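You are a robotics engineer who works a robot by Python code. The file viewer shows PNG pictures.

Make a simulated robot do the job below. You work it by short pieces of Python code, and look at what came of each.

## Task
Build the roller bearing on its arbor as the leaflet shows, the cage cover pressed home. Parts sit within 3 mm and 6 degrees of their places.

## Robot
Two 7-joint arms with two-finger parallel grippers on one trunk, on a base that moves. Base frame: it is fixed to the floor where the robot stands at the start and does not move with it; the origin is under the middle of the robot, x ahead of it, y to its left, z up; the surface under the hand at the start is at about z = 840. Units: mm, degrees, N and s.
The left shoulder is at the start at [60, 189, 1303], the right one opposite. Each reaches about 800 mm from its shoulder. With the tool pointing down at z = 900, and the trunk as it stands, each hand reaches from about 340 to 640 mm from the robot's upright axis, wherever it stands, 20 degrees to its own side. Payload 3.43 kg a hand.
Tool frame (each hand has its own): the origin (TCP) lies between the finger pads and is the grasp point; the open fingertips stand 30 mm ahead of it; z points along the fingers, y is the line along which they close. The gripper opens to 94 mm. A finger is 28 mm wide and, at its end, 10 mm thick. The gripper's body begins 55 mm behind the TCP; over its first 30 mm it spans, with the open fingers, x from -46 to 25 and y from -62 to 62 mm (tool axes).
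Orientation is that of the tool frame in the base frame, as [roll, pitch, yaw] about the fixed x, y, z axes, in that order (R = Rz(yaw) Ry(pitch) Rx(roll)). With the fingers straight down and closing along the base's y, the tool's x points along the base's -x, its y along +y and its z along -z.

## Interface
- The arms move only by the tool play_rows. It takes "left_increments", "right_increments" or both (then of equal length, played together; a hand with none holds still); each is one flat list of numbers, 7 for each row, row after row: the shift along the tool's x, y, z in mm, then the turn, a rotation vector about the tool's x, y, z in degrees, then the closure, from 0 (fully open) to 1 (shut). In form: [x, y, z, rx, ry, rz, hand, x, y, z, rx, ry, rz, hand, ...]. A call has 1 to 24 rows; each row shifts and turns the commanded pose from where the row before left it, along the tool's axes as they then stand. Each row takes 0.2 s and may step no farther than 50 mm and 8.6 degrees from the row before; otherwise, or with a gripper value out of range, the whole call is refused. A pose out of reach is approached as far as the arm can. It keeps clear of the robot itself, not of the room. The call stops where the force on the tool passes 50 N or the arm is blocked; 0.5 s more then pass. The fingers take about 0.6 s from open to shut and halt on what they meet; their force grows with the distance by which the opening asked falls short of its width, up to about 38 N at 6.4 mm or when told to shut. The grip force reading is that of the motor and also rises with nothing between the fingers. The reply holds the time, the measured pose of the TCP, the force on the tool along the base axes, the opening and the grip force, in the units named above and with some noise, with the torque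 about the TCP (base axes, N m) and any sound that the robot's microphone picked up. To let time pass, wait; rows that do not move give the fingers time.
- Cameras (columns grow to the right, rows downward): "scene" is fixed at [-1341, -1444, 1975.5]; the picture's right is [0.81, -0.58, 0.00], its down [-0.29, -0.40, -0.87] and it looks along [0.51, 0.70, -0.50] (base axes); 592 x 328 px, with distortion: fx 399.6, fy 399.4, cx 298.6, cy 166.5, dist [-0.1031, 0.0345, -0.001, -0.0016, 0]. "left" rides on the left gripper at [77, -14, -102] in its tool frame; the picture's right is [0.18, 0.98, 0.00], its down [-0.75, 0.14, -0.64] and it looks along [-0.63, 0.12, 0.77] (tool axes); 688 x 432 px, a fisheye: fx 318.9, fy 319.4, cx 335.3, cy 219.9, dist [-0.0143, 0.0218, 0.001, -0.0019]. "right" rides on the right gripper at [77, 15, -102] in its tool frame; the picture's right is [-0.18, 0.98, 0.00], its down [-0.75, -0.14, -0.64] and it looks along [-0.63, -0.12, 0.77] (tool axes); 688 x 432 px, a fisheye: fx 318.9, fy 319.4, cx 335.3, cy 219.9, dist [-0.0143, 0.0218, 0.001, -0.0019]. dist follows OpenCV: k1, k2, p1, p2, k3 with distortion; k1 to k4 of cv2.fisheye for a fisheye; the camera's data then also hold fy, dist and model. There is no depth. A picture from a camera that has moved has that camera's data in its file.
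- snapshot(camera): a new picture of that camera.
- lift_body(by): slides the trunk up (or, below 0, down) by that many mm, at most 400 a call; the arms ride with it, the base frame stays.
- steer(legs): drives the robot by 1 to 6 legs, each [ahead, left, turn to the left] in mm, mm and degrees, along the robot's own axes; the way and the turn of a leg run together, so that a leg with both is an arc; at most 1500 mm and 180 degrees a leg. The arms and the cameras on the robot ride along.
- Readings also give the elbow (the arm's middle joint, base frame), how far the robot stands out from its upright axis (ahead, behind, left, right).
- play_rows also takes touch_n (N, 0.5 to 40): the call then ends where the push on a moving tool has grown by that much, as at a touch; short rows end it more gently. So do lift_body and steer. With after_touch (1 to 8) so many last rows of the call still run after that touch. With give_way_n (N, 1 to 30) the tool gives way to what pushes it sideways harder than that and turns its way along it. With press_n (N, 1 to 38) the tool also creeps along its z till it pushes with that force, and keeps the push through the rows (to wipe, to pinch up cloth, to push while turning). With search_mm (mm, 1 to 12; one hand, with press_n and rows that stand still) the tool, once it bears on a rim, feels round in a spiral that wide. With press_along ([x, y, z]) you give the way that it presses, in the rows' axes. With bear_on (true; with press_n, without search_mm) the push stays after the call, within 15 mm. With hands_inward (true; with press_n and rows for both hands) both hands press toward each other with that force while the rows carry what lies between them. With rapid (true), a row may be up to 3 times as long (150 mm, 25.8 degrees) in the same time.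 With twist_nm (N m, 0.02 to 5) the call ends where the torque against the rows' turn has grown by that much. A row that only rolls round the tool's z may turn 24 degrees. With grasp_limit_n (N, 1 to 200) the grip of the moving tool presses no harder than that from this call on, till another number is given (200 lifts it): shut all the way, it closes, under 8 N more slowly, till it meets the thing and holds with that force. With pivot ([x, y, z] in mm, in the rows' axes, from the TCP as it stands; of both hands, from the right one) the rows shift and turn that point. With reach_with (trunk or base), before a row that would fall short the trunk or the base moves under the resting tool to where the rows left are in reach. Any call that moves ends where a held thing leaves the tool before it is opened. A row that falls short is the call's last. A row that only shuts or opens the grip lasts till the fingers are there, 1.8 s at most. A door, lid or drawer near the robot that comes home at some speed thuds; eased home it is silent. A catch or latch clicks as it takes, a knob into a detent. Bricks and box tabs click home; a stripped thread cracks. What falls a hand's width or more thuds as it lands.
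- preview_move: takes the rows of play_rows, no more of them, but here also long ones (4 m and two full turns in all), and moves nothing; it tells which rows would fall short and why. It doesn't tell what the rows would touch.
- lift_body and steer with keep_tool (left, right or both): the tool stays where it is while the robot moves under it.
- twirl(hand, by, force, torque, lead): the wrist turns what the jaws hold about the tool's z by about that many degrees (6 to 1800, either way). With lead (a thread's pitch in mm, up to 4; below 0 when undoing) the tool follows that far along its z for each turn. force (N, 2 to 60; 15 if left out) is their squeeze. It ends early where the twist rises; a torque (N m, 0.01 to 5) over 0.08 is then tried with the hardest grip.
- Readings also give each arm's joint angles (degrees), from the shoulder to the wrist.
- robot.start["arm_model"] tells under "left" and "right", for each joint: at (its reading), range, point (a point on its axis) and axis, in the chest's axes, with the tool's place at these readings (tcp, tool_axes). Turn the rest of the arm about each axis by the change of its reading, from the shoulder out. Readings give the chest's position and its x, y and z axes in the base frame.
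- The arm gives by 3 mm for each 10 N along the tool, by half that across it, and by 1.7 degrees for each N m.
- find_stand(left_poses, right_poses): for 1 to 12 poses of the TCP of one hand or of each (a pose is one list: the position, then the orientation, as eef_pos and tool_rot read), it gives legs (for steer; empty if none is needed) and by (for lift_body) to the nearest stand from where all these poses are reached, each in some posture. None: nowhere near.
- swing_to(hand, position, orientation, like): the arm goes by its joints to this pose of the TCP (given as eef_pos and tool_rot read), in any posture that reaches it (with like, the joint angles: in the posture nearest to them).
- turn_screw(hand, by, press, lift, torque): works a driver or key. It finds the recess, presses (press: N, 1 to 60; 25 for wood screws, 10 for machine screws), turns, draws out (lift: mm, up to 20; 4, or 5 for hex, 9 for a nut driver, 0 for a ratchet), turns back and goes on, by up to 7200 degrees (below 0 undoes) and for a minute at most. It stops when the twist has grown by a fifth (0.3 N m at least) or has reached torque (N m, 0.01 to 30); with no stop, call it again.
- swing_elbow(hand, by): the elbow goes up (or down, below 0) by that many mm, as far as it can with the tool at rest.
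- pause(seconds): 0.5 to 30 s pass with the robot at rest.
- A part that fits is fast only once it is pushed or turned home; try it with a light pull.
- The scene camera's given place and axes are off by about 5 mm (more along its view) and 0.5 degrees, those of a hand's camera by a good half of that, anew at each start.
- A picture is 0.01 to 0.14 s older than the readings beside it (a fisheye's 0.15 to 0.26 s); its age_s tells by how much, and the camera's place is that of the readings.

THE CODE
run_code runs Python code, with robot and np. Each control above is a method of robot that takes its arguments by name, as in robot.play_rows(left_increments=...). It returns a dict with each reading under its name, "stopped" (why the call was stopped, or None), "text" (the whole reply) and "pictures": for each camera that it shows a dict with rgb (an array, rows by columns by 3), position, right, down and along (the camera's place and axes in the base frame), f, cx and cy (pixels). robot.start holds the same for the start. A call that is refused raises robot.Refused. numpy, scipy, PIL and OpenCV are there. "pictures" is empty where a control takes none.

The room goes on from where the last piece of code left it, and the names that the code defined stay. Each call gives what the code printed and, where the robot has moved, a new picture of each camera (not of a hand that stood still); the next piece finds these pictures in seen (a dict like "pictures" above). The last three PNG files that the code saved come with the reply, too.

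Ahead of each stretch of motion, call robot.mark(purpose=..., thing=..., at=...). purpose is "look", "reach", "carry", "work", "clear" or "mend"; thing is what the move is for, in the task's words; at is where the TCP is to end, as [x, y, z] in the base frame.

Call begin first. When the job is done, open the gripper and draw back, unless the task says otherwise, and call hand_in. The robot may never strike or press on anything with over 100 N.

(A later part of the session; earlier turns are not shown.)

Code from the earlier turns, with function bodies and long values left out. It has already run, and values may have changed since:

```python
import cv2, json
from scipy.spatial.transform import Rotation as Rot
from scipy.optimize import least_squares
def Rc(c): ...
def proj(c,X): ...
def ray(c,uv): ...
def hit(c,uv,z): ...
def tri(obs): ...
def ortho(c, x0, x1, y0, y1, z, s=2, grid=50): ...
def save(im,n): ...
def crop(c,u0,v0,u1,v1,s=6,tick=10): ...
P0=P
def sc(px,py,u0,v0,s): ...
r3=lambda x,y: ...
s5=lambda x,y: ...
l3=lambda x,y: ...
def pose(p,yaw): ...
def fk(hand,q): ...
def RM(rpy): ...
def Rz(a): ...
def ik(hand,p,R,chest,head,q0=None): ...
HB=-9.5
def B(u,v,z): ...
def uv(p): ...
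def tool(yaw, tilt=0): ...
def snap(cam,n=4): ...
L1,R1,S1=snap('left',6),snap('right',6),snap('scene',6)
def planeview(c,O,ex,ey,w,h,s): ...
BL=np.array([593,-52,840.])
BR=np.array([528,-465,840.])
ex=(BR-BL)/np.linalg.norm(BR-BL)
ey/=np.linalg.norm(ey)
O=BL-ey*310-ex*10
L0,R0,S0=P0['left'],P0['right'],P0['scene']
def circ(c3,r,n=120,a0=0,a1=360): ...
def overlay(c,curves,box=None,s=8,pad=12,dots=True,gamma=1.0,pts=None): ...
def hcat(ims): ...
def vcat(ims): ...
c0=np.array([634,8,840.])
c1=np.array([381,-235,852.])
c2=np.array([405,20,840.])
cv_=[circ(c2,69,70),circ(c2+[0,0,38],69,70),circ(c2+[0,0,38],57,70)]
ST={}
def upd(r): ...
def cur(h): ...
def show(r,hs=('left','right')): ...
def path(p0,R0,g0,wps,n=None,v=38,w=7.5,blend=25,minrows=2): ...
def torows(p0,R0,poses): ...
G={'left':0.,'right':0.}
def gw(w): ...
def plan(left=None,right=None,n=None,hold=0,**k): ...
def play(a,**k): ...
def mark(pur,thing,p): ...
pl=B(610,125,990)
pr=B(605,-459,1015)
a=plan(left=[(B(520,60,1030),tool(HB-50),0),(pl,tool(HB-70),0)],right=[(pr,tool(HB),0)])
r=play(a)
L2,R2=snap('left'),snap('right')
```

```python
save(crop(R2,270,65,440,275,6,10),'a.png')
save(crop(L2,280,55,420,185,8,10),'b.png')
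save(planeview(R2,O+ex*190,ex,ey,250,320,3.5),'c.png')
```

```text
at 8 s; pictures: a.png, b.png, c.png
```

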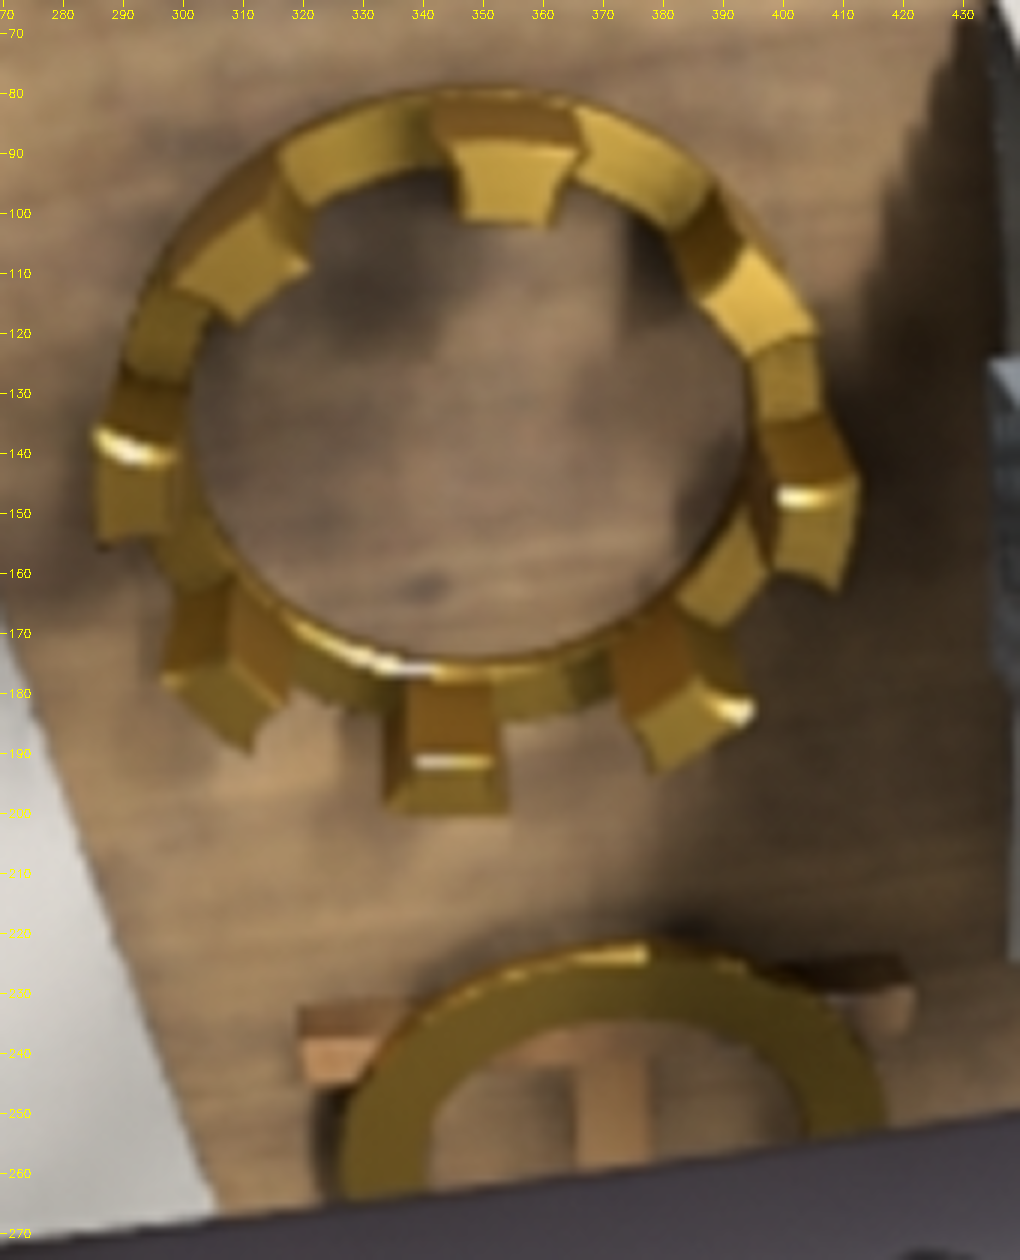

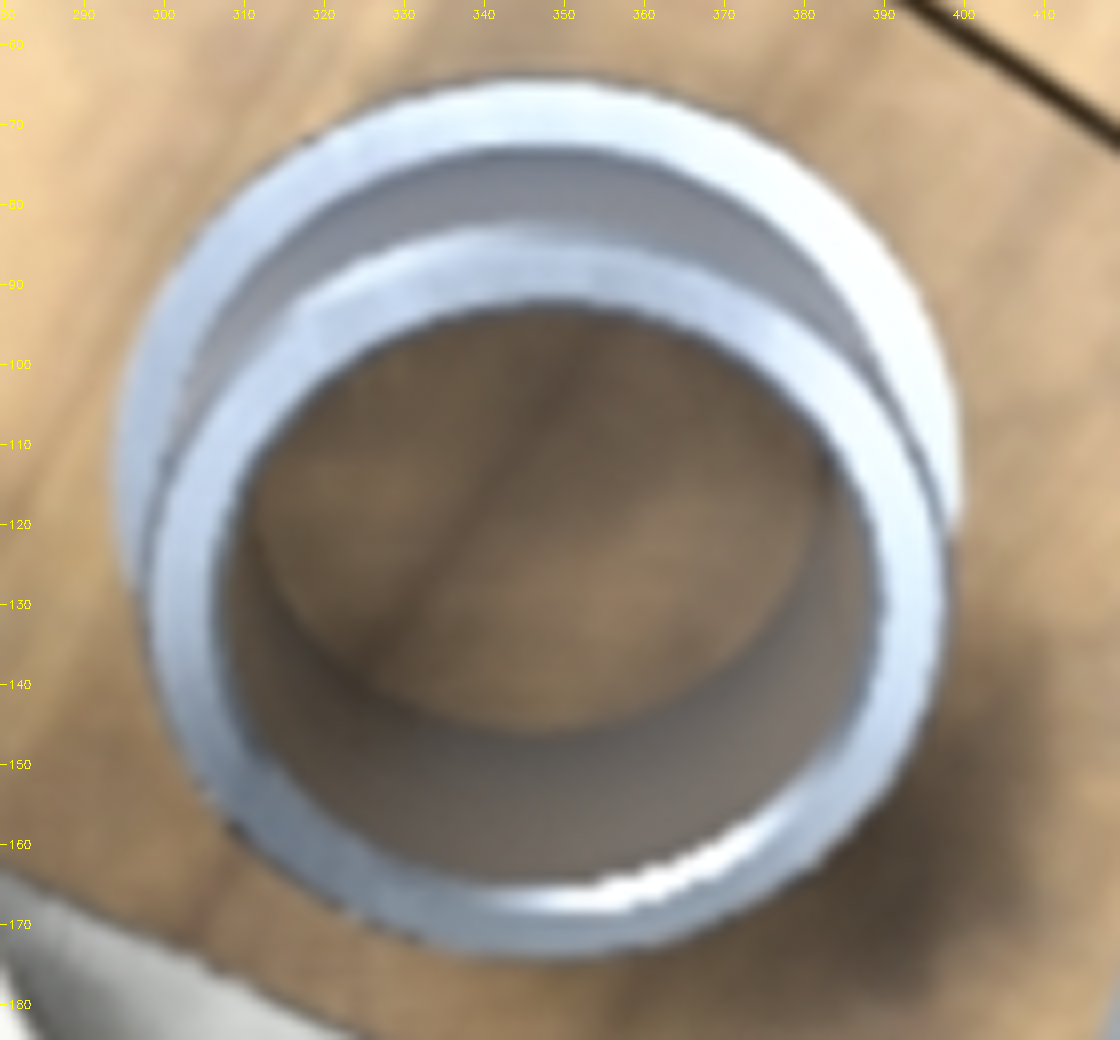

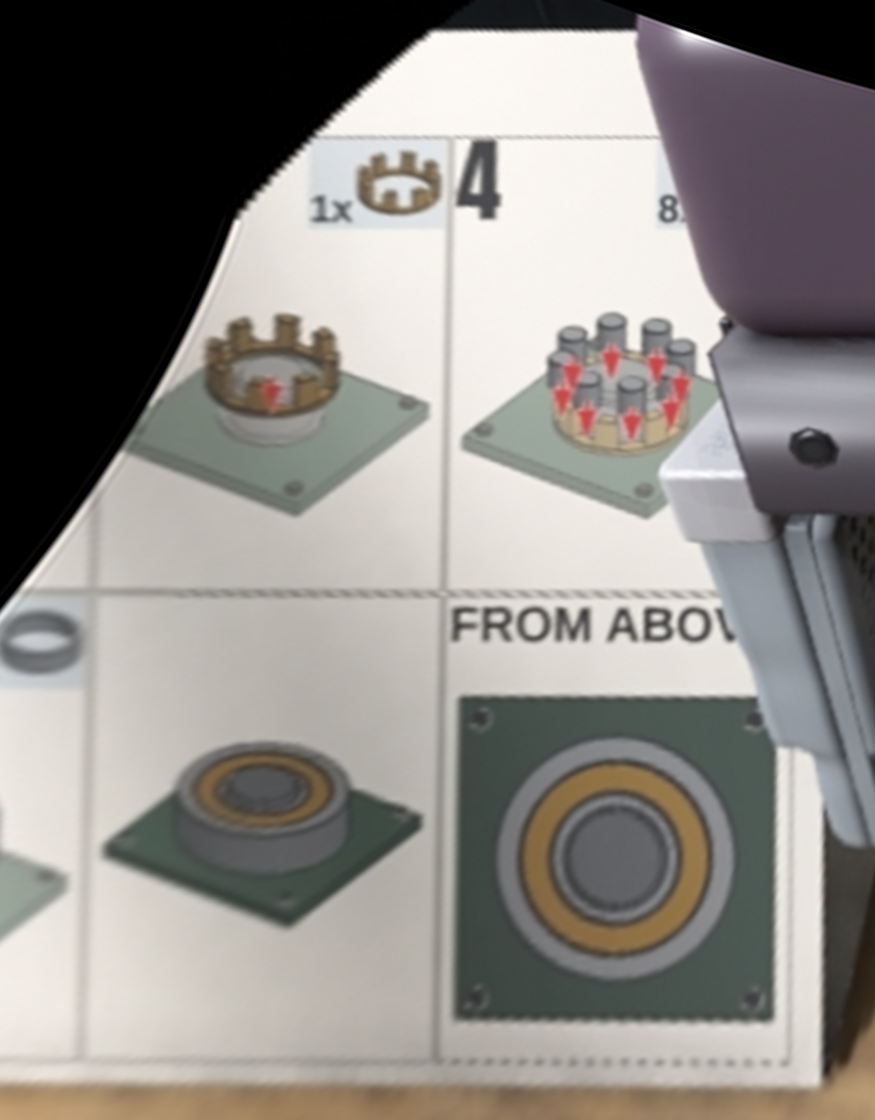

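```python
for h,c in(('left',L2),('right',R2)):
    p,R=cur(h); print(h,R.T@(c['position']-p),np.round(R.T@Rc(c),4).T)
    print(' seen',seen[h]['position'],c['position'], r['pictures'].keys())
    q=ST[h+'_joint angles']; a,b,_=fk(h,q); CA=np.array(ST['chest axes']).T
    print(' fk',CA@a+ST['chest position'],p, np.array(ST['chest axes']).T@a+ST['chest position']-p, np.array(ST['chest axes'])@a+ST['chest position']-p)
for h in('left','right'):
    p=np.array(robot.start[h+'_eef_pos']);R=RM(robot.start[h+'_tool_rot']);c=P0[h];print(h,R.T@(c['position']-p),np.round(R.T@Rc(c),4).T)
print(r['text'])
views={'L0':L0,'R0':R0,'L1':L1,'R1':R1,'L2':L2,'R2':R2}
def hp(im): 
    g=im.astype(np.float32).mean(2); g=np.log(g+10); return cv2.GaussianBlur(g,(0,0),0.8)-cv2.GaussianBlur(g,(0,0),8)
ims=[np.clip(128+hp(ortho(c,180,800,-750,350,840,0.7,0))*500,0,255).astype(np.uint8)[...,None].repeat(3,2) for c in views.values()]
save(vcat([hcat(ims[0:2]),hcat(ims[2:4]),hcat(ims[4:6])]),'a.png')
```

```text
left [  78.68691737  -16.66407889 -102.22923999] [[ 0.1837  0.983   0.0016]
 [-0.7529  0.1418 -0.6427]
 [-0.632   0.1169  0.7661]]
 seen [ 591.1   96.7 1092.9] [ 591.1   96.7 1092.9] dict_keys([])
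 fk [620.95067678  24.55544144 989.90253579] [622.   22.4 990.7] [-1.04932322  2.15544144 -0.79746421] [-106.61235969  171.78922086    1.61240418]
right [  76.52609702   16.04619472 -103.16659396] [[-1.826e-01  9.832e-01 -3.000e-04]
 [-7.537e-01 -1.402e-01 -6.420e-01]
 [-6.313e-01 -1.170e-01  7.667e-01]]
 seen [ 449.6 -526.2 1118.1] [ 449.6 -526.2 1118.1] dict_keys([])
 fk [ 523.22823763 -551.70067708 1016.39132903] [ 522.3 -554.5 1014.8] [0.92823763 2.79932292 1.59132903] [ 84.49974152 171.39779254   3.9864895 ]
left [  77.19329192  -15.85608273 -102.56271409] [[ 1.859e-01  9.826e-01 -6.000e-04]
 [-7.544e-01  1.423e-01 -6.407e-01]
 [-6.295e-01  1.195e-01  7.677e-01]]
right [  76.972132     16.21184154 -101.67185987] [[-1.869e-01  9.824e-01 -2.000e-04]
 [-7.520e-01 -1.432e-01 -6.434e-01]
 [-6.320e-01 -1.200e-01  7.657e-01]]
clock: 8.3
left_eef_pos: [622.0, 22.4, 990.7]
left_tool_rot: [179.9, 0.0, 100.5]
left_wrist_force: [-0.1, 0.2, 0.3]
left_ft_torque: [0.03, 0.01, 0.0]
left_width: 94.1
left_finger_force: 0.1
left_joint angles: [16.6, 48.1, 6.7, 79.9, 0.1, 45.3, -86.9]
left_elbow: [401.8, -3.2, 1361.7]
right_eef_pos: [522.3, -554.5, 1014.8]
right_tool_rot: [-180.0, -0.1, 170.6]
right_wrist_force: [0.5, -0.8, -0.5]
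right_ft_torque: [0.02, 0.0, -0.01]
right_width: 94.1
right_finger_force: 0.0
right_joint angles: [8.5, 39.0, 13.9, 81.0, 0.1, 46.1, -8.6]
right_elbow: [311.4, -488.2, 1382.7]
left joints allow a turn about the tool's z of: [80.0, -260.0]
right joints allow a turn about the tool's z of: [180.0, -160.0]
trunk travel left (down, up): [-765.0, 225.0]
robot x, y, heading: [50.3, -211.3, -9.2]
stands out: [591.0, 246.0, 423.0, 320.0]
chest position: [51.2, -215.2, 1192.5]
chest axes: [[0.9868, -0.1619, -0.0023], [0.1619, 0.9868, -0.0002], [0.0023, -0.0002, 1.0]]
at 8 s; pictures: a.png
```

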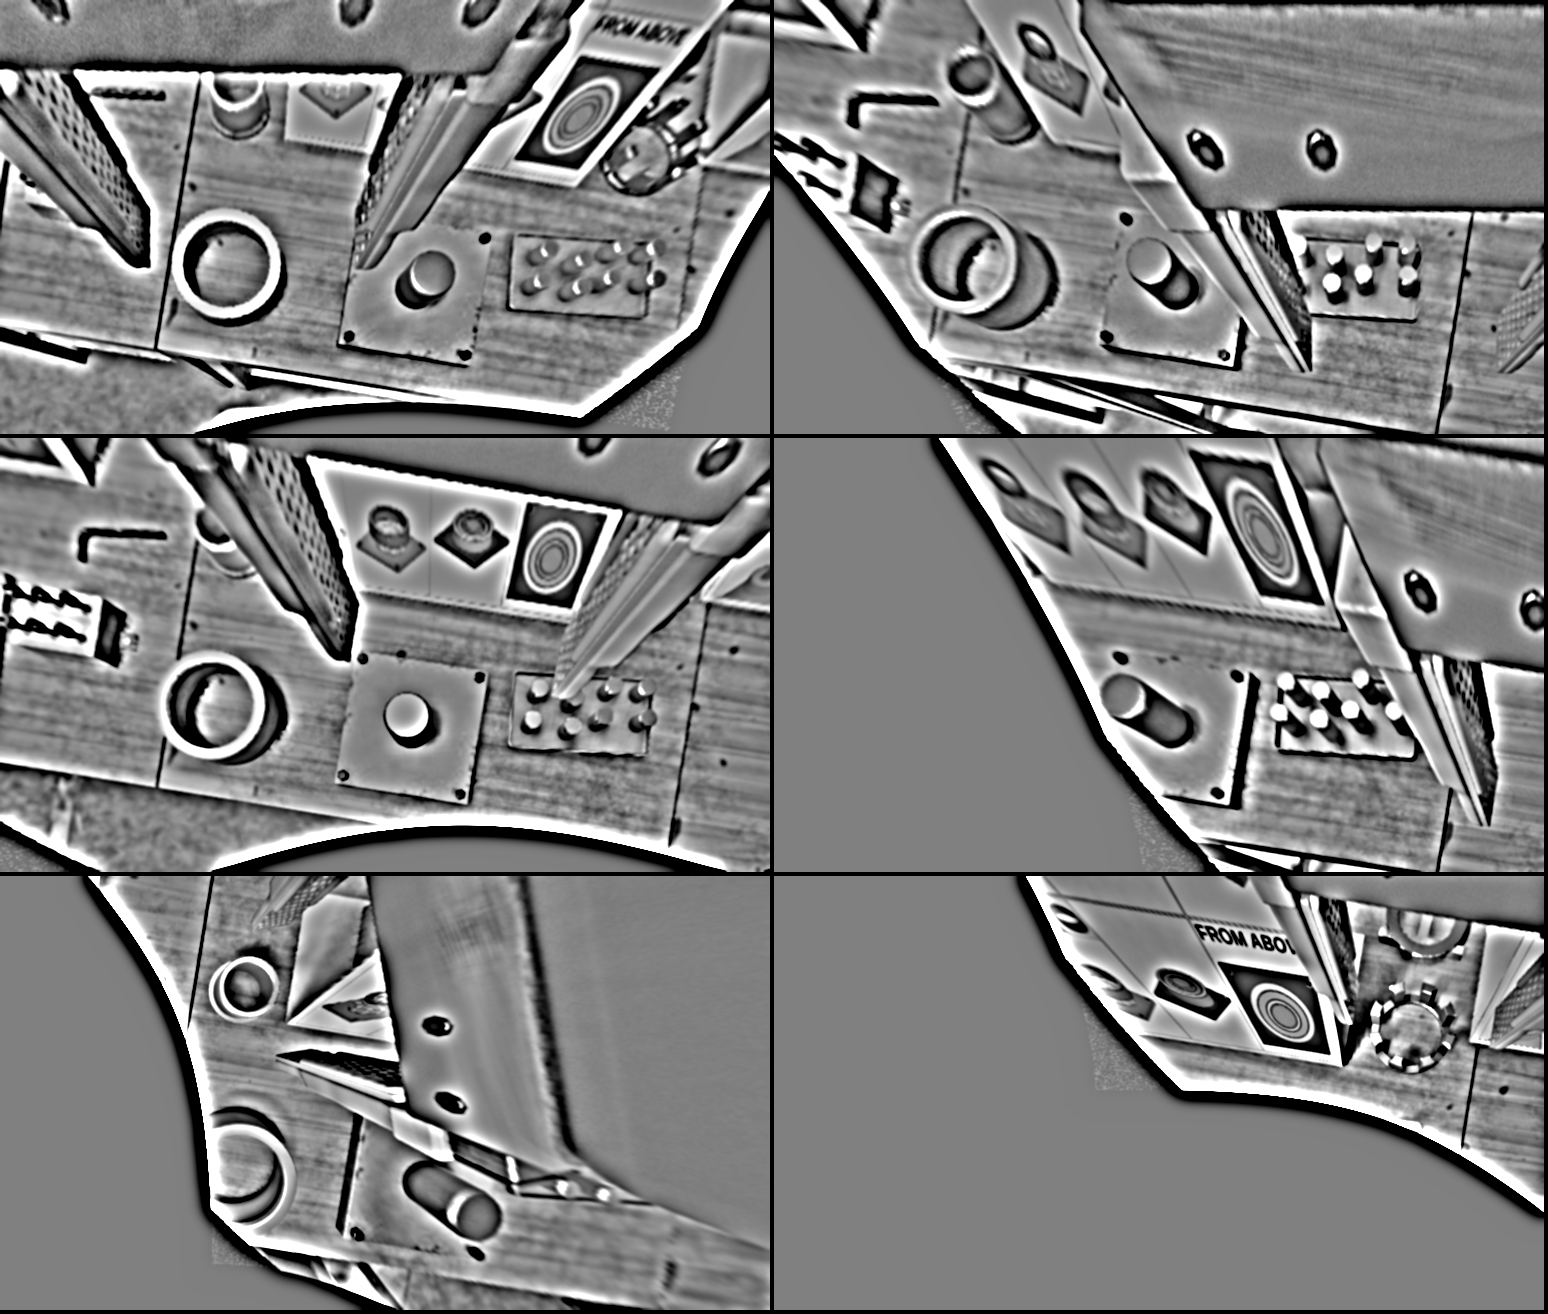

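```python
CAL={'L':np.zeros(6),'R':np.zeros(6)}
def corr(c,e,extra=None):
    d=dict(c); M=Rc(c); pos=c['position']+M@e[3:]; M=M@Rot.from_rotvec(np.radians(e[:3])).as_matrix()
    if extra is not None:
        Q=Rot.from_rotvec(np.radians(extra[:3])).as_matrix(); M=Q@M; pos=pos+extra[3:]
    d['position']=pos; d['right'],d['down'],d['along']=M.T; return d
def gray(c):
    if 'g' not in c: c['g']=np.log(c['rgb'].astype(np.float32).mean(2)+10)
    return c['g']
def gripmask(h):
    m=np.ones((432,688),np.uint8)
    if h=='L': poly=[(205,130),(235,130),(228,200),(208,255),(412,285),(404,210),(423,163),(445,165),(475,210),(520,295),(535,432),(75,432),(98,300),(110,240),(175,160)]
    else: poly=[(218,154),(242,154),(260,200),(243,272),(455,242),(430,190),(430,120),(455,118),(500,160),(562,230),(560,320),(600,432),(105,432),(132,320),(142,275),(190,195)]
    cv2.fillPoly(m,[np.array(poly)],0)
    yy,xx=np.mgrid[:432,:688]; m[np.hypot(xx-335.3,yy-219.9)>345]=0
    return m
GM={h:gripmask(h) for h in 'LR'}
def patch(c,h,X,e1,e2,half,res):
    a=np.arange(-half,half+1)*res; A,Bb=np.meshgrid(a,a)
    q=proj(c,X+A[...,None]*e1+Bb[...,None]*e2).astype(np.float32)
    ok=cv2.remap(GM[h],q[...,0],q[...,1],cv2.INTER_NEAREST)
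    return cv2.remap(gray(c),q[...,0],q[...,1],cv2.INTER_CUBIC),ok
def bp(p,s1): return cv2.GaussianBlur(p,(0,0),s1)-cv2.GaussianBlur(p,(0,0),7)
def pxsize(c,X,e1,e2):
    J=np.stack([proj(c,X+e1)-proj(c,X),proj(c,X+e2)-proj(c,X)],1); return 1/np.linalg.svd(J)[1][-1]
def match(views,cands,half=14,srch=9,res=1.0,thr=0.8,maxpx=3.2):
    out=[]
    cv={k:corr(c,CAL[k[0]],VE.get(k)) for k,c in views.items()}
    for k in cv: cv[k]['g']=gray(views[k])
    for X,e1,e2,tag in cands:
        ps={}
        for k,c in cv.items():
            if (X-c['position'])@c['along']<30: continue
            p,ok=patch(c,k[0],X,e1,e2,half+srch+3,res); z=pxsize(c,X,e1,e2)
            if ok[srch:-srch,srch:-srch].all() and z<maxpx: ps[k]=(p,z)
        if len(ps)<2: continue
        order=sorted(ps,key=lambda k:ps[k][1]); best=[]
        for ref in order[:2]:
            obs=[(ref,proj(cv[ref],X))]
            for k in order:
                if k==ref: continue
                s1=max(ps[k][1],ps[ref][1])/res*0.7
                T=bp(ps[ref][0],s1)[srch+3:-srch-3,srch+3:-srch-3]; I=bp(ps[k][0],s1*0.8)[3:-3,3:-3]
                gx,gy=np.gradient(T); ev=np.linalg.eigvalsh(np.array([[np.sum(gx*gx),np.sum(gx*gy)],[np.sum(gx*gy),np.sum(gy*gy)]]))
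                if ev[0]<0.15*ev[1]: continue
                m=cv2.matchTemplate(I,T,cv2.TM_CCOEFF_NORMED); j,i=np.unravel_index(m.argmax(),m.shape)
                if m[j,i]<thr or min(i,j)<1 or max(i,j)>=2*srch: continue
                g=np.array([m[j,i+1]-m[j,i-1],m[j+1,i]-m[j-1,i]])/2
                hxy=(m[j+1,i+1]+m[j-1,i-1]-m[j+1,i-1]-m[j-1,i+1])/4
                H=np.array([[m[j,i+1]+m[j,i-1]-2*m[j,i],hxy],[hxy,m[j+1,i]+m[j-1,i]-2*m[j,i]]])
                d=-np.linalg.solve(H,g)
                if abs(d).max()>1: continue
                d=(d+[i-srch,j-srch])*res; obs.append((k,proj(cv[k],X+d[0]*e1+d[1]*e2)))
            if len(obs)>len(best): best=obs
        if len(best)>=2: out.append((X,tag,best))
    return out
VE={}
def free_bench(p):
    u,v,_=uv(p)
    if u<300 or u>800: return False
    if np.hypot(u-396,v-87)<125 or np.hypot(u-628,v-111)<75 or np.hypot(u-655,v+465)<85: return False
    if 300<u<530 and -290<v<-50: return False
    if 385<u<570 and -530<v<-280: return False
    if u>578 and -400<v<70: return False
    if u>640 and v<-400: return False
    return True
X1,Y1=np.array([1.,0,0]),np.array([0,1.,0])
cands=[(B(u,v,840),X1,Y1,'b') for u in range(300,800,18) for v in range(-800,330,18) if free_bench(B(u,v,840))]
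cands+=[(O+a*ex+b*ey,ex,ey,'l') for a in range(25,420,22) for b in range(25,300,22)]
cands+=[(np.array(p),X1,Y1,'bolt') for p in ([287,-302,856.],[313,-143,856.],[446,-328,856.],[472,-169,856.])]
M=match(views,cands)
from collections import Counter
print(len(M),Counter((t,tuple(sorted(k for k,_ in o))) for _,t,o in M))
```

```text
305 Counter({('b', ('R0', 'R1')): 63, ('b', ('L0', 'L1')): 36, ('b', ('L1', 'R2')): 28, ('b', ('L1', 'R0')): 23, ('b', ('L1', 'R0', 'R1')): 19, ('l', ('L0', 'R1')): 15, ('b', ('L0', 'L1', 'R1')): 14, ('b', ('L1', 'R1')): 12, ('l', ('R1', 'R2')): 12, ('l', ('L0', 'R1', 'R2')): 10, ('b', ('L0', 'L1', 'L2', 'R0')): 7, ('b', ('L1', 'R0', 'R2')): 7, ('l', ('L1', 'R1', 'R2')): 7, ('b', ('L0', 'L1', 'R0', 'R1')): 6, ('b', ('L0', 'L1', 'R2')): 6, ('b', ('L0', 'R0', 'R1')): 5, ('b', ('R1', 'R2')): 5, ('b', ('L0', 'R2')): 4, ('b', ('L0', 'L1', 'L2')): 3, ('b', ('L1', 'R1', 'R2')): 3, ('b', ('L0', 'R0')): 2, ('b', ('L0', 'L1', 'R0')): 2, ('b', ('L0', 'R1')): 2, ('l', ('L0', 'L2', 'R0')): 2, ('l', ('L1', 'R1')): 2, ('l', ('L0', 'L1', 'R1', 'R2')): 2, ('b', ('L0', 'L2')): 1, ('b', ('L1', 'L2')): 1, ('l', ('L1', 'R2')): 1, ('l', ('L0', 'L1', 'R1')): 1, ('l', ('L0', 'R2')): 1, ('bolt', ('L0', 'L1', 'R0', 'R1')): 1, ('bolt', ('L1', 'R0')): 1, ('bolt', ('L0', 'L1')): 1})
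at 8 s; pictures: none, as the robot has not moved
```

```python
nl=np.cross(ex,ey)
def BA(views,M,sv=(0.05,0.5),verbose=True,zb=None):
    ks=list(views); 
    # points are eliminated by plane intersection (bench, leaflet planes); 'bolt' on own plane
    idx={k:[] for k in ks}
    for i,(X,t,o) in enumerate(M):
        for k,q in o: idx[k].append((i,q[0],q[1]))
    idx={k:np.array(v).reshape(-1,3) for k,v in idx.items()}
    tags=np.array([t for _,t,_ in M])
    def unpack(x):
        cal={'L':x[:6],'R':x[6:12]}; ve={k:x[22+6*i:28+6*i].copy() for i,k in enumerate(ks)}
        for k in ks:
            if k in('L0','R0'):
                ve[k][2]+=x[21]; ve[k][3:5]+=x[19:21]+np.radians(x[21])*np.array([-views[k]['position'][1],views[k]['position'][0]])
        return cal,ve
    def f(x,ret=False):
        cal,ve=unpack(x); cv={k:corr(views[k],cal[k[0]],ve[k]) for k in ks}
        N=np.zeros((len(M),3));D=np.zeros(len(M))
        nb=np.array([x[13]/1000,x[14]/1000,1.]); n2=nl+x[16]/100*ex+x[17]/100*ey
        N[tags!='l']=nb; D[tags=='b']=nb@np.array([450,-200,840+x[12]]); D[tags=='bolt']=nb@np.array([450,-200,856+x[18]])
        N[tags=='l']=n2; D[tags=='l']=n2@(O+200*ex+200*ey)+x[15]
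        Xs=np.zeros((len(M),3));W=np.zeros(len(M))
        for k in ks:
            I=idx[k][:,0].astype(int)
            if len(I)==0: continue
            rr=ray(cv[k],idx[k][:,1:]); cs=(N[I]*rr).sum(1); t=(D[I]-N[I]@cv[k]['position'])/cs
            w=(cs/t)**2; Xs[I]+=w[:,None]*(cv[k]['position']+t[:,None]*rr);W[I]+=w
        Xs/=W[:,None]
        res={k:(proj(cv[k],Xs[idx[k][:,0].astype(int)])-idx[k][:,1:]) for k in ks if len(idx[k])}
        if ret: return res,Xs
        e=np.concatenate([v.ravel() for v in res.values()])/0.5
        e=np.sign(e)*np.sqrt(np.log1p(e*e))
        pri=np.r_[x[:12]/np.tile([.35,.35,.35,3,3,3],2),(x[12]/5 if zb is None else (x[12]+840-zb)/0.3),x[13:15]/0.3,x[15:18]/10,x[18]/5,x[19:21]/2,x[21]/0.15,x[22:]/np.tile([sv[0]]*3+[sv[1]]*3,len(ks))]
        return np.r_[e,pri]
    x0=np.zeros(22+6*len(ks)); x0[:6]=CAL['L'];x0[6:12]=CAL['R']
    s=least_squares(f,x0,x_scale='jac'); x=s.x; cal,ve=unpack(x)
    sd=np.sqrt(np.diag(np.linalg.inv(s.jac.T@s.jac)))
    if verbose:
        np.set_printoptions(precision=2,suppress=True,linewidth=160)
        print('L',x[:6],'sd',sd[:6]);print('R',x[6:12],'sd',sd[6:12]);print('bench',x[12:15],sd[12],'leaf',x[15:18],'bolt',x[18],'stand',x[19:22])
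        res,Xs=f(x,True)
        for k in res: print(k,len(res[k]),'med',round(np.median(np.linalg.norm(res[k],axis=1)),2),ve[k])
    return cal,ve,x
cal,ve,xx=BA(views,M); CAL.update(cal);VE.update(ve)
M=match(views,cands,srch=5); print(len(M))
cal,ve,xx=BA(views,M); CAL.update(cal);VE.update(ve)
```

```text
L [ 0.08  0.07 -0.2   5.03 -2.19 -3.01] sd [0.09 0.08 0.09 0.91 1.45 1.66]
R [-0.18  0.04 -0.06 -0.7   0.45  0.15] sd [0.08 0.07 0.08 1.14 1.55 1.6 ]
bench [-1.24 -0.   -0.05] 1.8679003187637293 leaf [0.12 0.88 1.07] bolt -1.7791492712797714 stand [-0.97  0.38  0.09]
L0 121 med 0.11 [-0.07  0.01  0.08 -0.99  0.71  0.37]
R0 138 med 0.09 [-0.04  0.01  0.1  -0.17  0.53  0.2 ]
L1 183 med 0.1 [ 0.05 -0.02  0.01 -0.04 -0.02 -0.06]
R1 179 med 0.11 [ 0.06 -0.03 -0.06  0.27  0.16  0.09]
L2 14 med 0.15 [ 0.01 -0.02  0.01  0.13  0.02 -0.28]
R2 86 med 0.09 [-0.03  0.01  0.05 -0.29 -0.18 -0.29]
295
L [ 0.08  0.08 -0.21  5.2  -2.62 -3.44] sd [0.09 0.08 0.09 0.9  1.44 1.65]
R [-0.18  0.04 -0.07 -0.65 -0.04 -0.21] sd [0.09 0.07 0.08 1.13 1.54 1.59]
bench [-1.39  0.   -0.  ] 1.8688560443778819 leaf [-1.33  0.18  0.98] bolt -1.8487244600368926 stand [-0.9   0.49  0.08]
L0 119 med 0.07 [-0.07  0.01  0.07 -0.93  0.76  0.3 ]
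R0 136 med 0.08 [-0.04  0.01  0.09 -0.16  0.68  0.29]
L1 183 med 0.09 [ 0.06 -0.02  0.   -0.05 -0.01 -0.21]
R1 161 med 0.07 [ 0.07 -0.03 -0.07  0.23  0.08  0.01]
L2 19 med 0.16 [ 0.01 -0.    0.01  0.15  0.04 -0.07]
R2 81 med 0.07 [-0.03  0.01  0.06 -0.28 -0.15 -0.3 ]
at 8 s; pictures: none, as the robot has not moved
```

```python
MOUNT={}
def nominal(h):
    s=-1 if h=='L' else 1
    al=np.array([-77,-s*14.4,93.4]); al=np.array([-0.6307,-s*0.1185,0.7669]);al/=np.linalg.norm(al)
    rt=np.array([-s*0.1847,0.9828,0]); rt-=al*(rt@al); rt/=np.linalg.norm(rt)
    return np.array([77.,s*15.,-102.3]),np.stack([rt,np.cross(al,rt),al],1)
SAMP={'L':[],'R':[]}
def addsamp(h,c,p,R): SAMP[h].append(np.r_[R.T@(c['position']-p),np.degrees(Rot.from_matrix(nominal(h)[1].T@R.T@Rc(c)).as_rotvec())])
for h,H,c in(('left','L',L0),('right','R',R0)): addsamp(H,c,np.array(robot.start[h+'_eef_pos']),RM(robot.start[h+'_tool_rot']))
addsamp('L',L1,np.array([325.0,-288.9,1148.5]),RM([179.9,-0.1,170.7]));addsamp('R',R1,np.array([135.0,-765.1,1108.1]),RM([179.9,-0.1,170.6]))
addsamp('L',L2,*cur('left'));addsamp('R',R2,*cur('right'))
for h in 'LR': print(h,np.array(SAMP[h]))
def mount(h):
    m=np.mean(SAMP[h],0); return m[:3],nominal(h)[1]@Rot.from_rotvec(np.radians(m[3:])).as_matrix()
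def toolcam(c,h):
    d=dict(c); p,Mx=mount(h); d['position']=p; d['right'],d['down'],d['along']=Mx.T; return corr(d,CAL[h])
def tips(w,n=9):
    out=[]
    for s in(-1,1):
        out.append(np.array([[x,s*w/2,30] for x in np.linspace(-14,14,n)])); out.append(np.array([[14,s*w/2,z] for z in np.linspace(-30,30,13)]));out.append(np.array([[-14,s*w/2,z] for z in np.linspace(-30,30,13)]))
    return out
ims=[]
for h,c in(('L',L2),('R',R0)):
    tc=toolcam(c,h); print(h,tc['position'])
    ims.append(hcat([overlay(tc,tips(94.1),box=[165,115,275,265],s=5),overlay(tc,tips(94.1),box=[395,115,505,265],s=5)]))
save(ims[0],'a.png');save(ims[1],'b.png')
```

```text
L [[  77.19  -15.86 -102.56    0.07    0.07   -0.03]
 [  78.46  -14.36 -102.09   -0.02   -0.02   -0.03]
 [  78.69  -16.66 -102.23   -0.07   -0.11   -0.02]]
R [[  76.97   16.21 -101.67   -0.12   -0.07    0.11]
 [  79.06   13.78 -101.64   -0.08    0.07   -0.16]
 [  76.53   16.05 -103.17   -0.02    0.09   -0.08]]
L [  83.22  -11.3  -103.24]
R [  77.8    14.74 -102.3 ]
at 8 s; pictures: a.png, b.png
```

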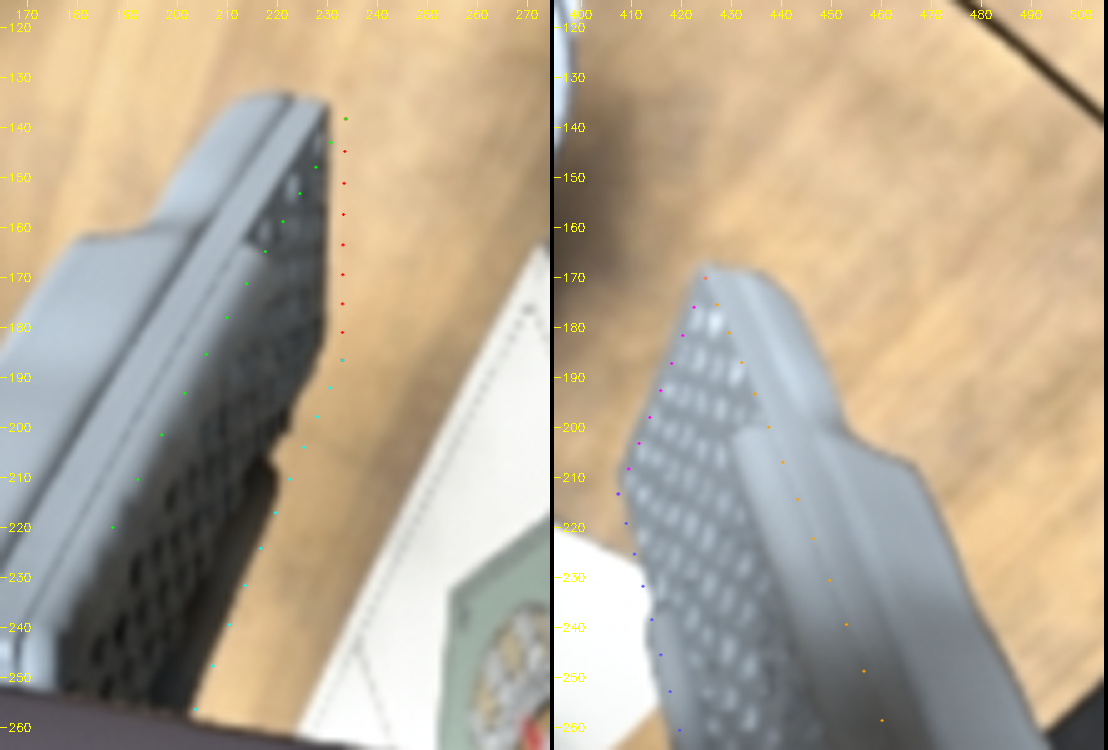

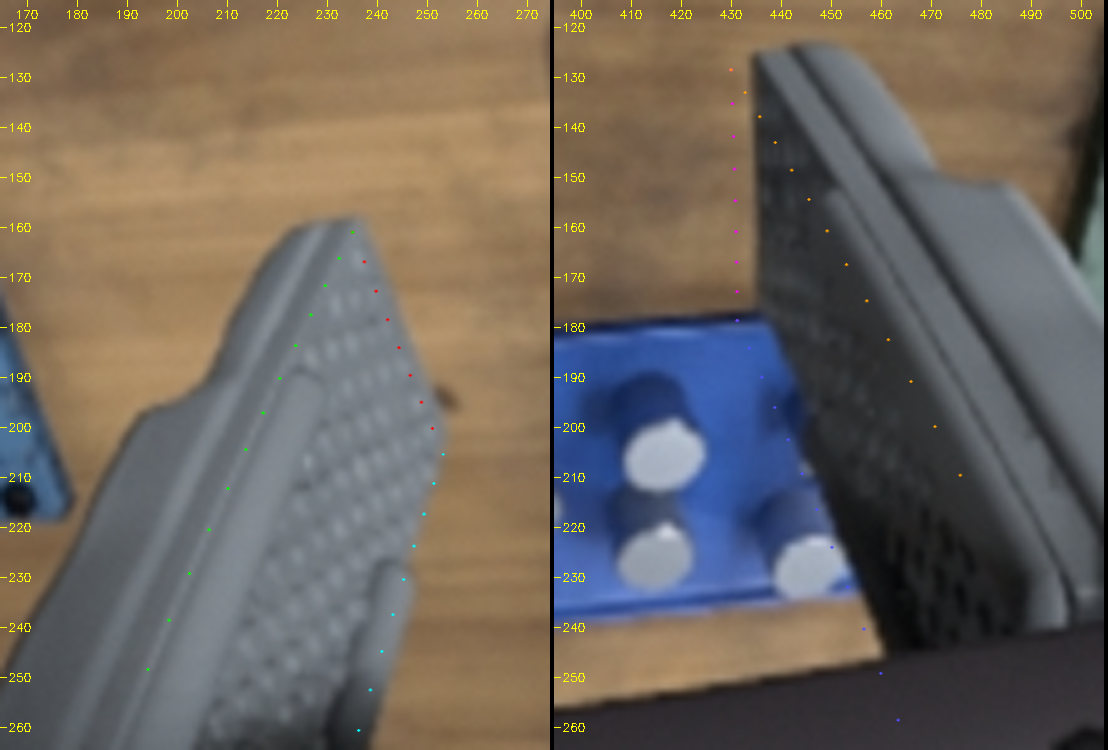

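```python
def nominal(h):
    s=-1 if h=='L' else 1; a=np.arctan2(14.5,77.15); t=np.radians(40)
    al=np.array([-np.sin(t)*np.cos(a),-s*np.sin(t)*np.sin(a),np.cos(t)]); rt=np.array([-s*np.sin(a),np.cos(a),0])
    return np.array([77.15,s*14.5,-102.3]),np.stack([rt,np.cross(al,rt),al],1)
mount=nominal
def toolpose(c,h):
    p,Mx=nominal(h); R=Rc(c)@Mx.T; u_,_,v_=np.linalg.svd(R); R=u_@v_; return c['position']-R@p,R
for k,c in views.items():
    p,R=toolpose(c,k[0]); print(k,p,Rot.from_matrix(R).as_euler('xyz',degrees=True))
save(vcat([hcat([crop(c,int(u)-16,int(v)-16,int(u)+16,int(v)+16,10,5) for u,v in pts]) for c,pts in((L2,[(162,279),(235,293),(422,314),(482,317)]),(R2,[(168,305),(229,303),(425,282),(504,268)]),(R0,[(168,305),(229,303),(425,282),(504,268)]))]),'a.png')
```

```text
L0 [ 285.06  -27.36 1147.95] [179.9   -0.06 179.97]
R0 [ 173.51 -528.05 1106.83] [179.9    0.04 179.97]
L1 [ 323.64 -288.61 1148.22] [179.95  -0.15 170.71]
R1 [ 133.06 -765.37 1107.45] [179.95  -0.1  170.77]
L2 [619.36  23.44 990.61] [179.99   0.01 100.44]
R2 [ 523.14 -552.85 1015.59] [179.97  -0.15 170.72]
at 8 s; pictures: a.png
```

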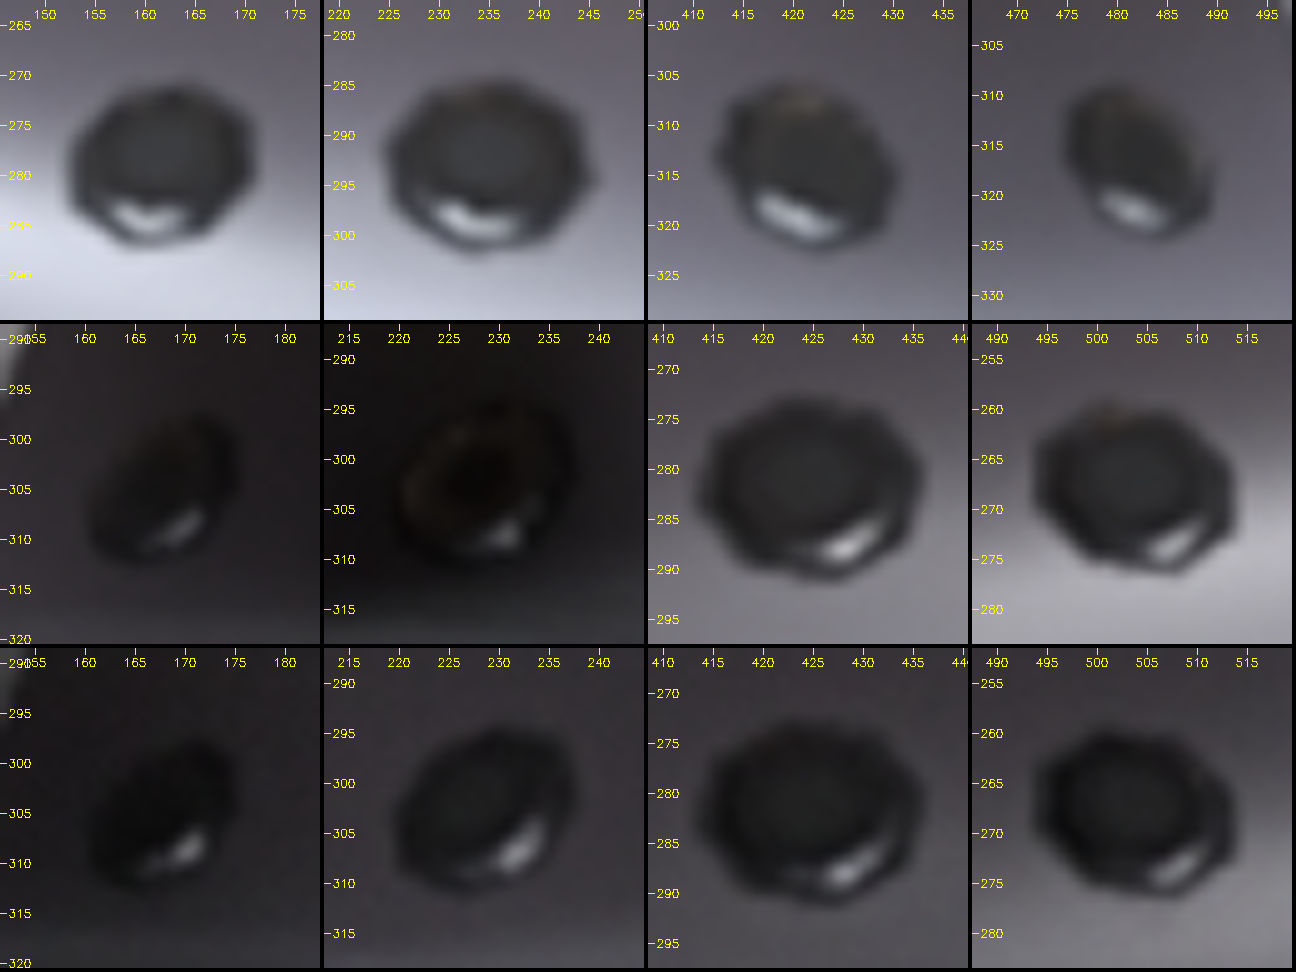

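```python
GOBS={'L':np.array([(162.0,279.2),(234.8,293.0),(421.8,314.2),(482.2,316.8),(230.5,135.3),(229.7,182.5),(423.7,167.7),(406.9,210.1)]),
      'R':np.array([(167.8,305.1),(228.6,302.7),(424.7,282.1),(503.7,268.0),(236.9,157.9),(253.9,201.5),(434.1,125.5),(435.1,174.5)])}
def gripres(cal,g):
    sx,sz,y1,y2,a,tz,hw=g+np.array([25,-65,42,22,14,30,47.05]); out=[]
    X=np.array([[sx,-y1,sz],[sx,-y2,sz],[sx,y2,sz],[sx,y1,sz],[a,-hw,tz],[-a,-hw,tz],[a,hw,tz],[-a,hw,tz]])
    for h in 'LR':
        d=dict(L0); p,Mx=nominal(h); d['position']=p; d['right'],d['down'],d['along']=Mx.T
        out.append(((proj(corr(d,cal[h]),X)-GOBS[h])/np.array([.5]*4+[.8]*4)[:,None]).ravel())
    return np.r_[out[0],out[1],g/np.array([5,20,20,20,.7,.5,.2])]
def BA(views,M,sv=(0.05,0.4),verbose=True,zb=None):
    ks=list(views); idx={k:[] for k in ks}
    for i,(X,t,o) in enumerate(M):
        for k,q in o: idx[k].append((i,q[0],q[1]))
    idx={k:np.array(v).reshape(-1,3) for k,v in idx.items()}
    tags=np.array([t for _,t,_ in M]); n0=30
    def unpack(x):
        cal={'L':x[:6],'R':x[6:12]}; ve={k:x[n0+6*i:n0+6+6*i].copy() for i,k in enumerate(ks)}
        for k in ks:
            if k in('L0','R0'):
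                ve[k][2]+=x[21]; ve[k][3:5]+=x[19:21]+np.radians(x[21])*np.array([-views[k]['position'][1],views[k]['position'][0]])
        return cal,ve
    def f(x,ret=False):
        cal,ve=unpack(x); cv={k:corr(views[k],cal[k[0]],ve[k]) for k in ks}
        N=np.zeros((len(M),3));D=np.zeros(len(M))
        nb=np.array([x[13]/1000,x[14]/1000,1.]); n2=nl+x[16]/100*ex+x[17]/100*ey
        N[tags!='l']=nb; D[tags=='b']=nb@np.array([450,-200,840+x[12]]); D[tags=='bolt']=nb@np.array([450,-200,856+x[18]]); D[tags=='p']=nb@np.array([450,-200,852+x[29]])
        N[tags=='l']=n2; D[tags=='l']=n2@(O+200*ex+200*ey)+x[15]
        Xs=np.zeros((len(M),3));W=np.zeros(len(M))
        for k in ks:
            I=idx[k][:,0].astype(int)
            if len(I)==0: continue
            rr=ray(cv[k],idx[k][:,1:]); cs=(N[I]*rr).sum(1); t=(D[I]-N[I]@cv[k]['position'])/cs
            w=(cs/t)**2; Xs[I]+=w[:,None]*(cv[k]['position']+t[:,None]*rr);W[I]+=w
        Xs/=W[:,None]
        res={k:(proj(cv[k],Xs[idx[k][:,0].astype(int)])-idx[k][:,1:]) for k in ks if len(idx[k])}
        if ret: return res,Xs
        e=np.concatenate([v.ravel() for v in res.values()])/0.5
        e=np.sign(e)*np.sqrt(np.log1p(e*e))
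        pri=np.r_[x[:12]/np.tile([.35,.35,.35,3,3,3],2),(x[12]/5 if zb is None else (x[12]+840-zb)/0.3),x[13:15]/0.3,x[15:18]/10,x[18]/5,x[29]/5,x[19:21]/1,x[21]/0.1,x[n0:]/np.tile([sv[0]]*3+[sv[1]]*3,len(ks))]
        return np.r_[e,pri,gripres(cal,x[22:29])]
    x0=np.zeros(n0+6*len(ks)); x0[:6]=CAL['L'];x0[6:12]=CAL['R']
    s=least_squares(f,x0,x_scale='jac',max_nfev=30); x=s.x; cal,ve=unpack(x)
    sd=np.sqrt(np.diag(np.linalg.inv(s.jac.T@s.jac)))
    if verbose:
        print('L',x[:6],'sd',sd[:6]);print('R',x[6:12],'sd',sd[6:12]);print('bench',x[12:15],sd[12],'leaf',x[15:18],'bolt',x[18],'plate',x[29],'stand',x[19:22],'grip',x[22:29]); print(gripres(cal,x[22:29]))
        res,Xs=f(x,True)
        for k in res: print(k,len(res[k]),'med',round(np.median(np.linalg.norm(res[k],axis=1)),2),ve[k])
    return cal,ve,x
cal,ve,xx=BA(views,M); CAL.update(cal);VE.update(ve)
def CV(k): 
    d=corr(views[k],CAL[k[0]],VE.get(k)); return d
```

```text
L [ 0.11  0.13 -0.26  4.82 -2.16 -2.66] sd [0.07 0.05 0.05 0.17 0.39 0.76]
R [-0.16  0.11 -0.12 -1.49  1.01  1.04] sd [0.07 0.05 0.04 0.2  0.39 0.74]
bench [-1.75 -0.01 -0.06] 0.7600202935671873 leaf [-0.47 -0.    1.05] bolt -2.1786174278058374 plate -7.868091985488861e-19 stand [-1.01  0.23  0.05] grip [-1.73  2.64 -2.54 -0.31 -0.46 -0.03  0.17]
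[-0.49 -0.11  0.22  0.24 -0.33  0.1  -0.13 -0.18  0.7   0.07  0.98  0.19  0.62 -0.09  0.37 -0.19  0.28 -0.02 -0.59 -0.15 -0.   -0.24 -0.11  0.3   0.24  0.26
  0.82  0.33  0.05  0.1  -0.08  0.17 -0.35  0.13 -0.13 -0.02 -0.65 -0.05  0.84]
L0 119 med 0.08 [-0.09  0.01  0.05 -1.09  0.33  0.24]
R0 136 med 0.08 [-0.05  0.01  0.08 -0.57  0.46  0.32]
L1 183 med 0.09 [ 0.04 -0.03 -0.01  0.02 -0.34 -0.12]
R1 161 med 0.08 [ 0.06 -0.03 -0.08  0.25  0.   -0.02]
L2 19 med 0.16 [ 0.02 -0.02  0.01  0.27  0.15 -0.15]
R2 81 med 0.07 [-0.02  0.03  0.06 -0.38  0.16 -0.25]
at 8 s; pictures: none, as the robot has not moved
```

```python
from scipy.ndimage import map_coordinates, gaussian_filter1d
def edges(c,X,T,w=2.5,mask=None,minc=4):
    q=proj(c,X); t=proj(c,X+0.2*T)-q; t/=np.linalg.norm(t,axis=1)[:,None]+1e-12; n=np.stack([t[:,1],-t[:,0]],1)
    s=np.arange(-w-1,w+1.01,0.25); im=c['rgb'].astype(np.float32)
    prof=0
    for dt in(-0.7,0,0.7):
        Q=q[:,None]+n[:,None]*s[None,:,None]+t[:,None]*dt
        prof=prof+cv2.remap(im,Q[...,0].astype(np.float32),Q[...,1].astype(np.float32),cv2.INTER_CUBIC)/3
    g=np.linalg.norm(gaussian_filter1d(prof,2,axis=1,order=1),axis=2)*4/1.73
    gi=g[:,4:-4]; j=gi.argmax(1); ok=(j>0)&(j<gi.shape[1]-1)&(gi.max(1)>minc); j=j+4; I=np.arange(len(j))
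    d=(g[I,j-1]-g[I,j+1])/(2*(g[I,j-1]-2*g[I,j]+g[I,j+1])-1e-9); off=s[j]+np.clip(d,-1,1)*0.25
    pts=q+n*off[:,None]
    ok&=(q[:,0]>3)&(q[:,0]<im.shape[1]-4)&(q[:,1]>3)&(q[:,1]<im.shape[0]-4)
    if mask is not None: ok&=mask[np.clip(q[:,1].astype(int),0,431),np.clip(q[:,0].astype(int),0,687)]>0
    return pts,n,ok
def fitc(par,free,items,ws=(3,2,1.5),pri={},verbose=True):
    """items: (cam,mask,rname,zname,a0,a1[,cxname,cyname]); angles relative to direction toward the camera"""
    par=dict(par); p0=dict(par)
    def pts(P,it,base=None):
        c,m,rn,zn,a0,a1=it[:6]; xn,yn=it[6:8] if len(it)>6 else('x','y')
        b=np.degrees(np.arctan2(c['position'][1]-p0[yn],c['position'][0]-p0[xn])); a=np.radians(b+np.arange(a0,a1,3.))
        D=np.stack([np.cos(a),np.sin(a),0*a],1); X=np.array([P[xn],P[yn],P[zn]])+P[rn]*D
        if 'tx' in P: X[:,2]+=P[rn]*(D[:,0]*np.radians(P['tx'])+D[:,1]*np.radians(P['ty']))
        return X,np.stack([-D[:,1],D[:,0],0*a],1)
    for w in ws:
        E=[edges(it[0],*pts(par,it),w,it[1]) for it in items]
        def f(x,split=False):
            P=dict(par);P.update(zip(free,x))
            r=[((proj(it[0],pts(P,it)[0])-e[0])*e[1]).sum(1)[e[2]] for it,e in zip(items,E)]
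            if split: return r
            r=np.concatenate(r)/0.35; r=np.sign(r)*np.sqrt(np.log1p(r*r))
            return np.r_[r,[(P[k]-p0[k])/s for k,s in pri.items()]]
        s=least_squares(f,[par[k] for k in free]); par.update(zip(free,s.x))
    if verbose:
        print({k:round(float(par[k]),2) for k in par}); print('  n,med,mad',[(len(r),round(float(np.median(r)),2),round(float(np.median(abs(r))),2)) if len(r) else None for r in f(s.x,True)])
    return par,[pts(par,it)[0] for it in items]
ZB=838.3
c=CV('L2'); l0=CV('L0'); l1=CV('L1'); r0=CV('R0'); r1=CV('R1'); r2=CV('R2')
print(hit(c,[347.5,128.5],880),hit(c,[347,74+0],842))
IR,cs=fitc(dict(x=639,y=9.5,zt=882,ro=34.5,ri=28.5,zf=842,rf=41,rb=35,zb=ZB),['x','y','zt','ro','ri','zf','rf','rb'],
  [(c,GM['L'],'ri','zt',-180,180),(c,GM['L'],'ro','zt',100,260),(c,GM['L'],'rf','zf',-90,90),(c,GM['L'],'rb','zf',-50,50),(c,GM['L'],'ri','zb',130,230),
   (l0,GM['L'],'ri','zt',-90,90),(l0,GM['L'],'rf','zb',-60,60),(l1,GM['L'],'ri','zt',-180,180),(l1,GM['L'],'rf','zb',-60,60),(r0,GM['R'],'ri','zt',-180,180),(r0,GM['R'],'rf','zb',-60,60)],ws=(4,3,2,1.5))
save(hcat([overlay(c,cs[:5],s=7),overlay(l0,cs[5:7],s=7),overlay(r0,cs[9:],s=7)]),'a.png')
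AR,cs=fitc(dict(x=382,y=-233,zt=894,r=28,rt=26.5,zp=850),['x','y','zt','r','rt','zp'],
  [it for cc,h in((l0,'L'),(l1,'L'),(r0,'R'),(r1,'R'),(c,'L')) for it in((cc,GM[h],'r','zp',-70,70),(cc,GM[h],'rt','zt',110,250))],ws=(4,3,2,1.5))
save(hcat([overlay(cc,cs[2*i:2*i+2],s=5) for i,cc in enumerate((l0,l1,r0,r1,c))]),'b.png')
```

```text
[636.5   18.58 880.  ] [625.33  48.13 842.  ]
{'x': 637.98, 'y': 15.19, 'zt': 875.65, 'ro': 37.92, 'ri': 30.22, 'zf': 869.05, 'rf': 42.88, 'rb': 35.68, 'zb': 838.3}
  n,med,mad [(100, 0.06, 0.26), (49, -0.05, 0.23), (28, -0.18, 0.38), (22, -0.02, 0.3), (32, 0.97, 0.97), (56, -0.2, 0.27), (40, 0.09, 0.16), (33, -0.21, 0.22), (9, 0.17, 0.25), (120, -0.27, 0.28), (32, -0.05, 0.08)]
{'x': 379.23, 'y': -234.21, 'zt': 896.39, 'r': 29.05, 'rt': 26.43, 'zp': 852.15}
  n,med,mad [(47, -0.03, 0.05), (47, 0.22, 0.22), (47, -0.01, 0.11), (47, -0.24, 0.24), (47, -0.12, 0.15), (47, 0.49, 0.49), (47, 0.12, 0.12), (16, -0.14, 0.14), (45, 0.01, 0.2), (47, -0.21, 0.23)]
at 8 s; pictures: a.png, b.png
```

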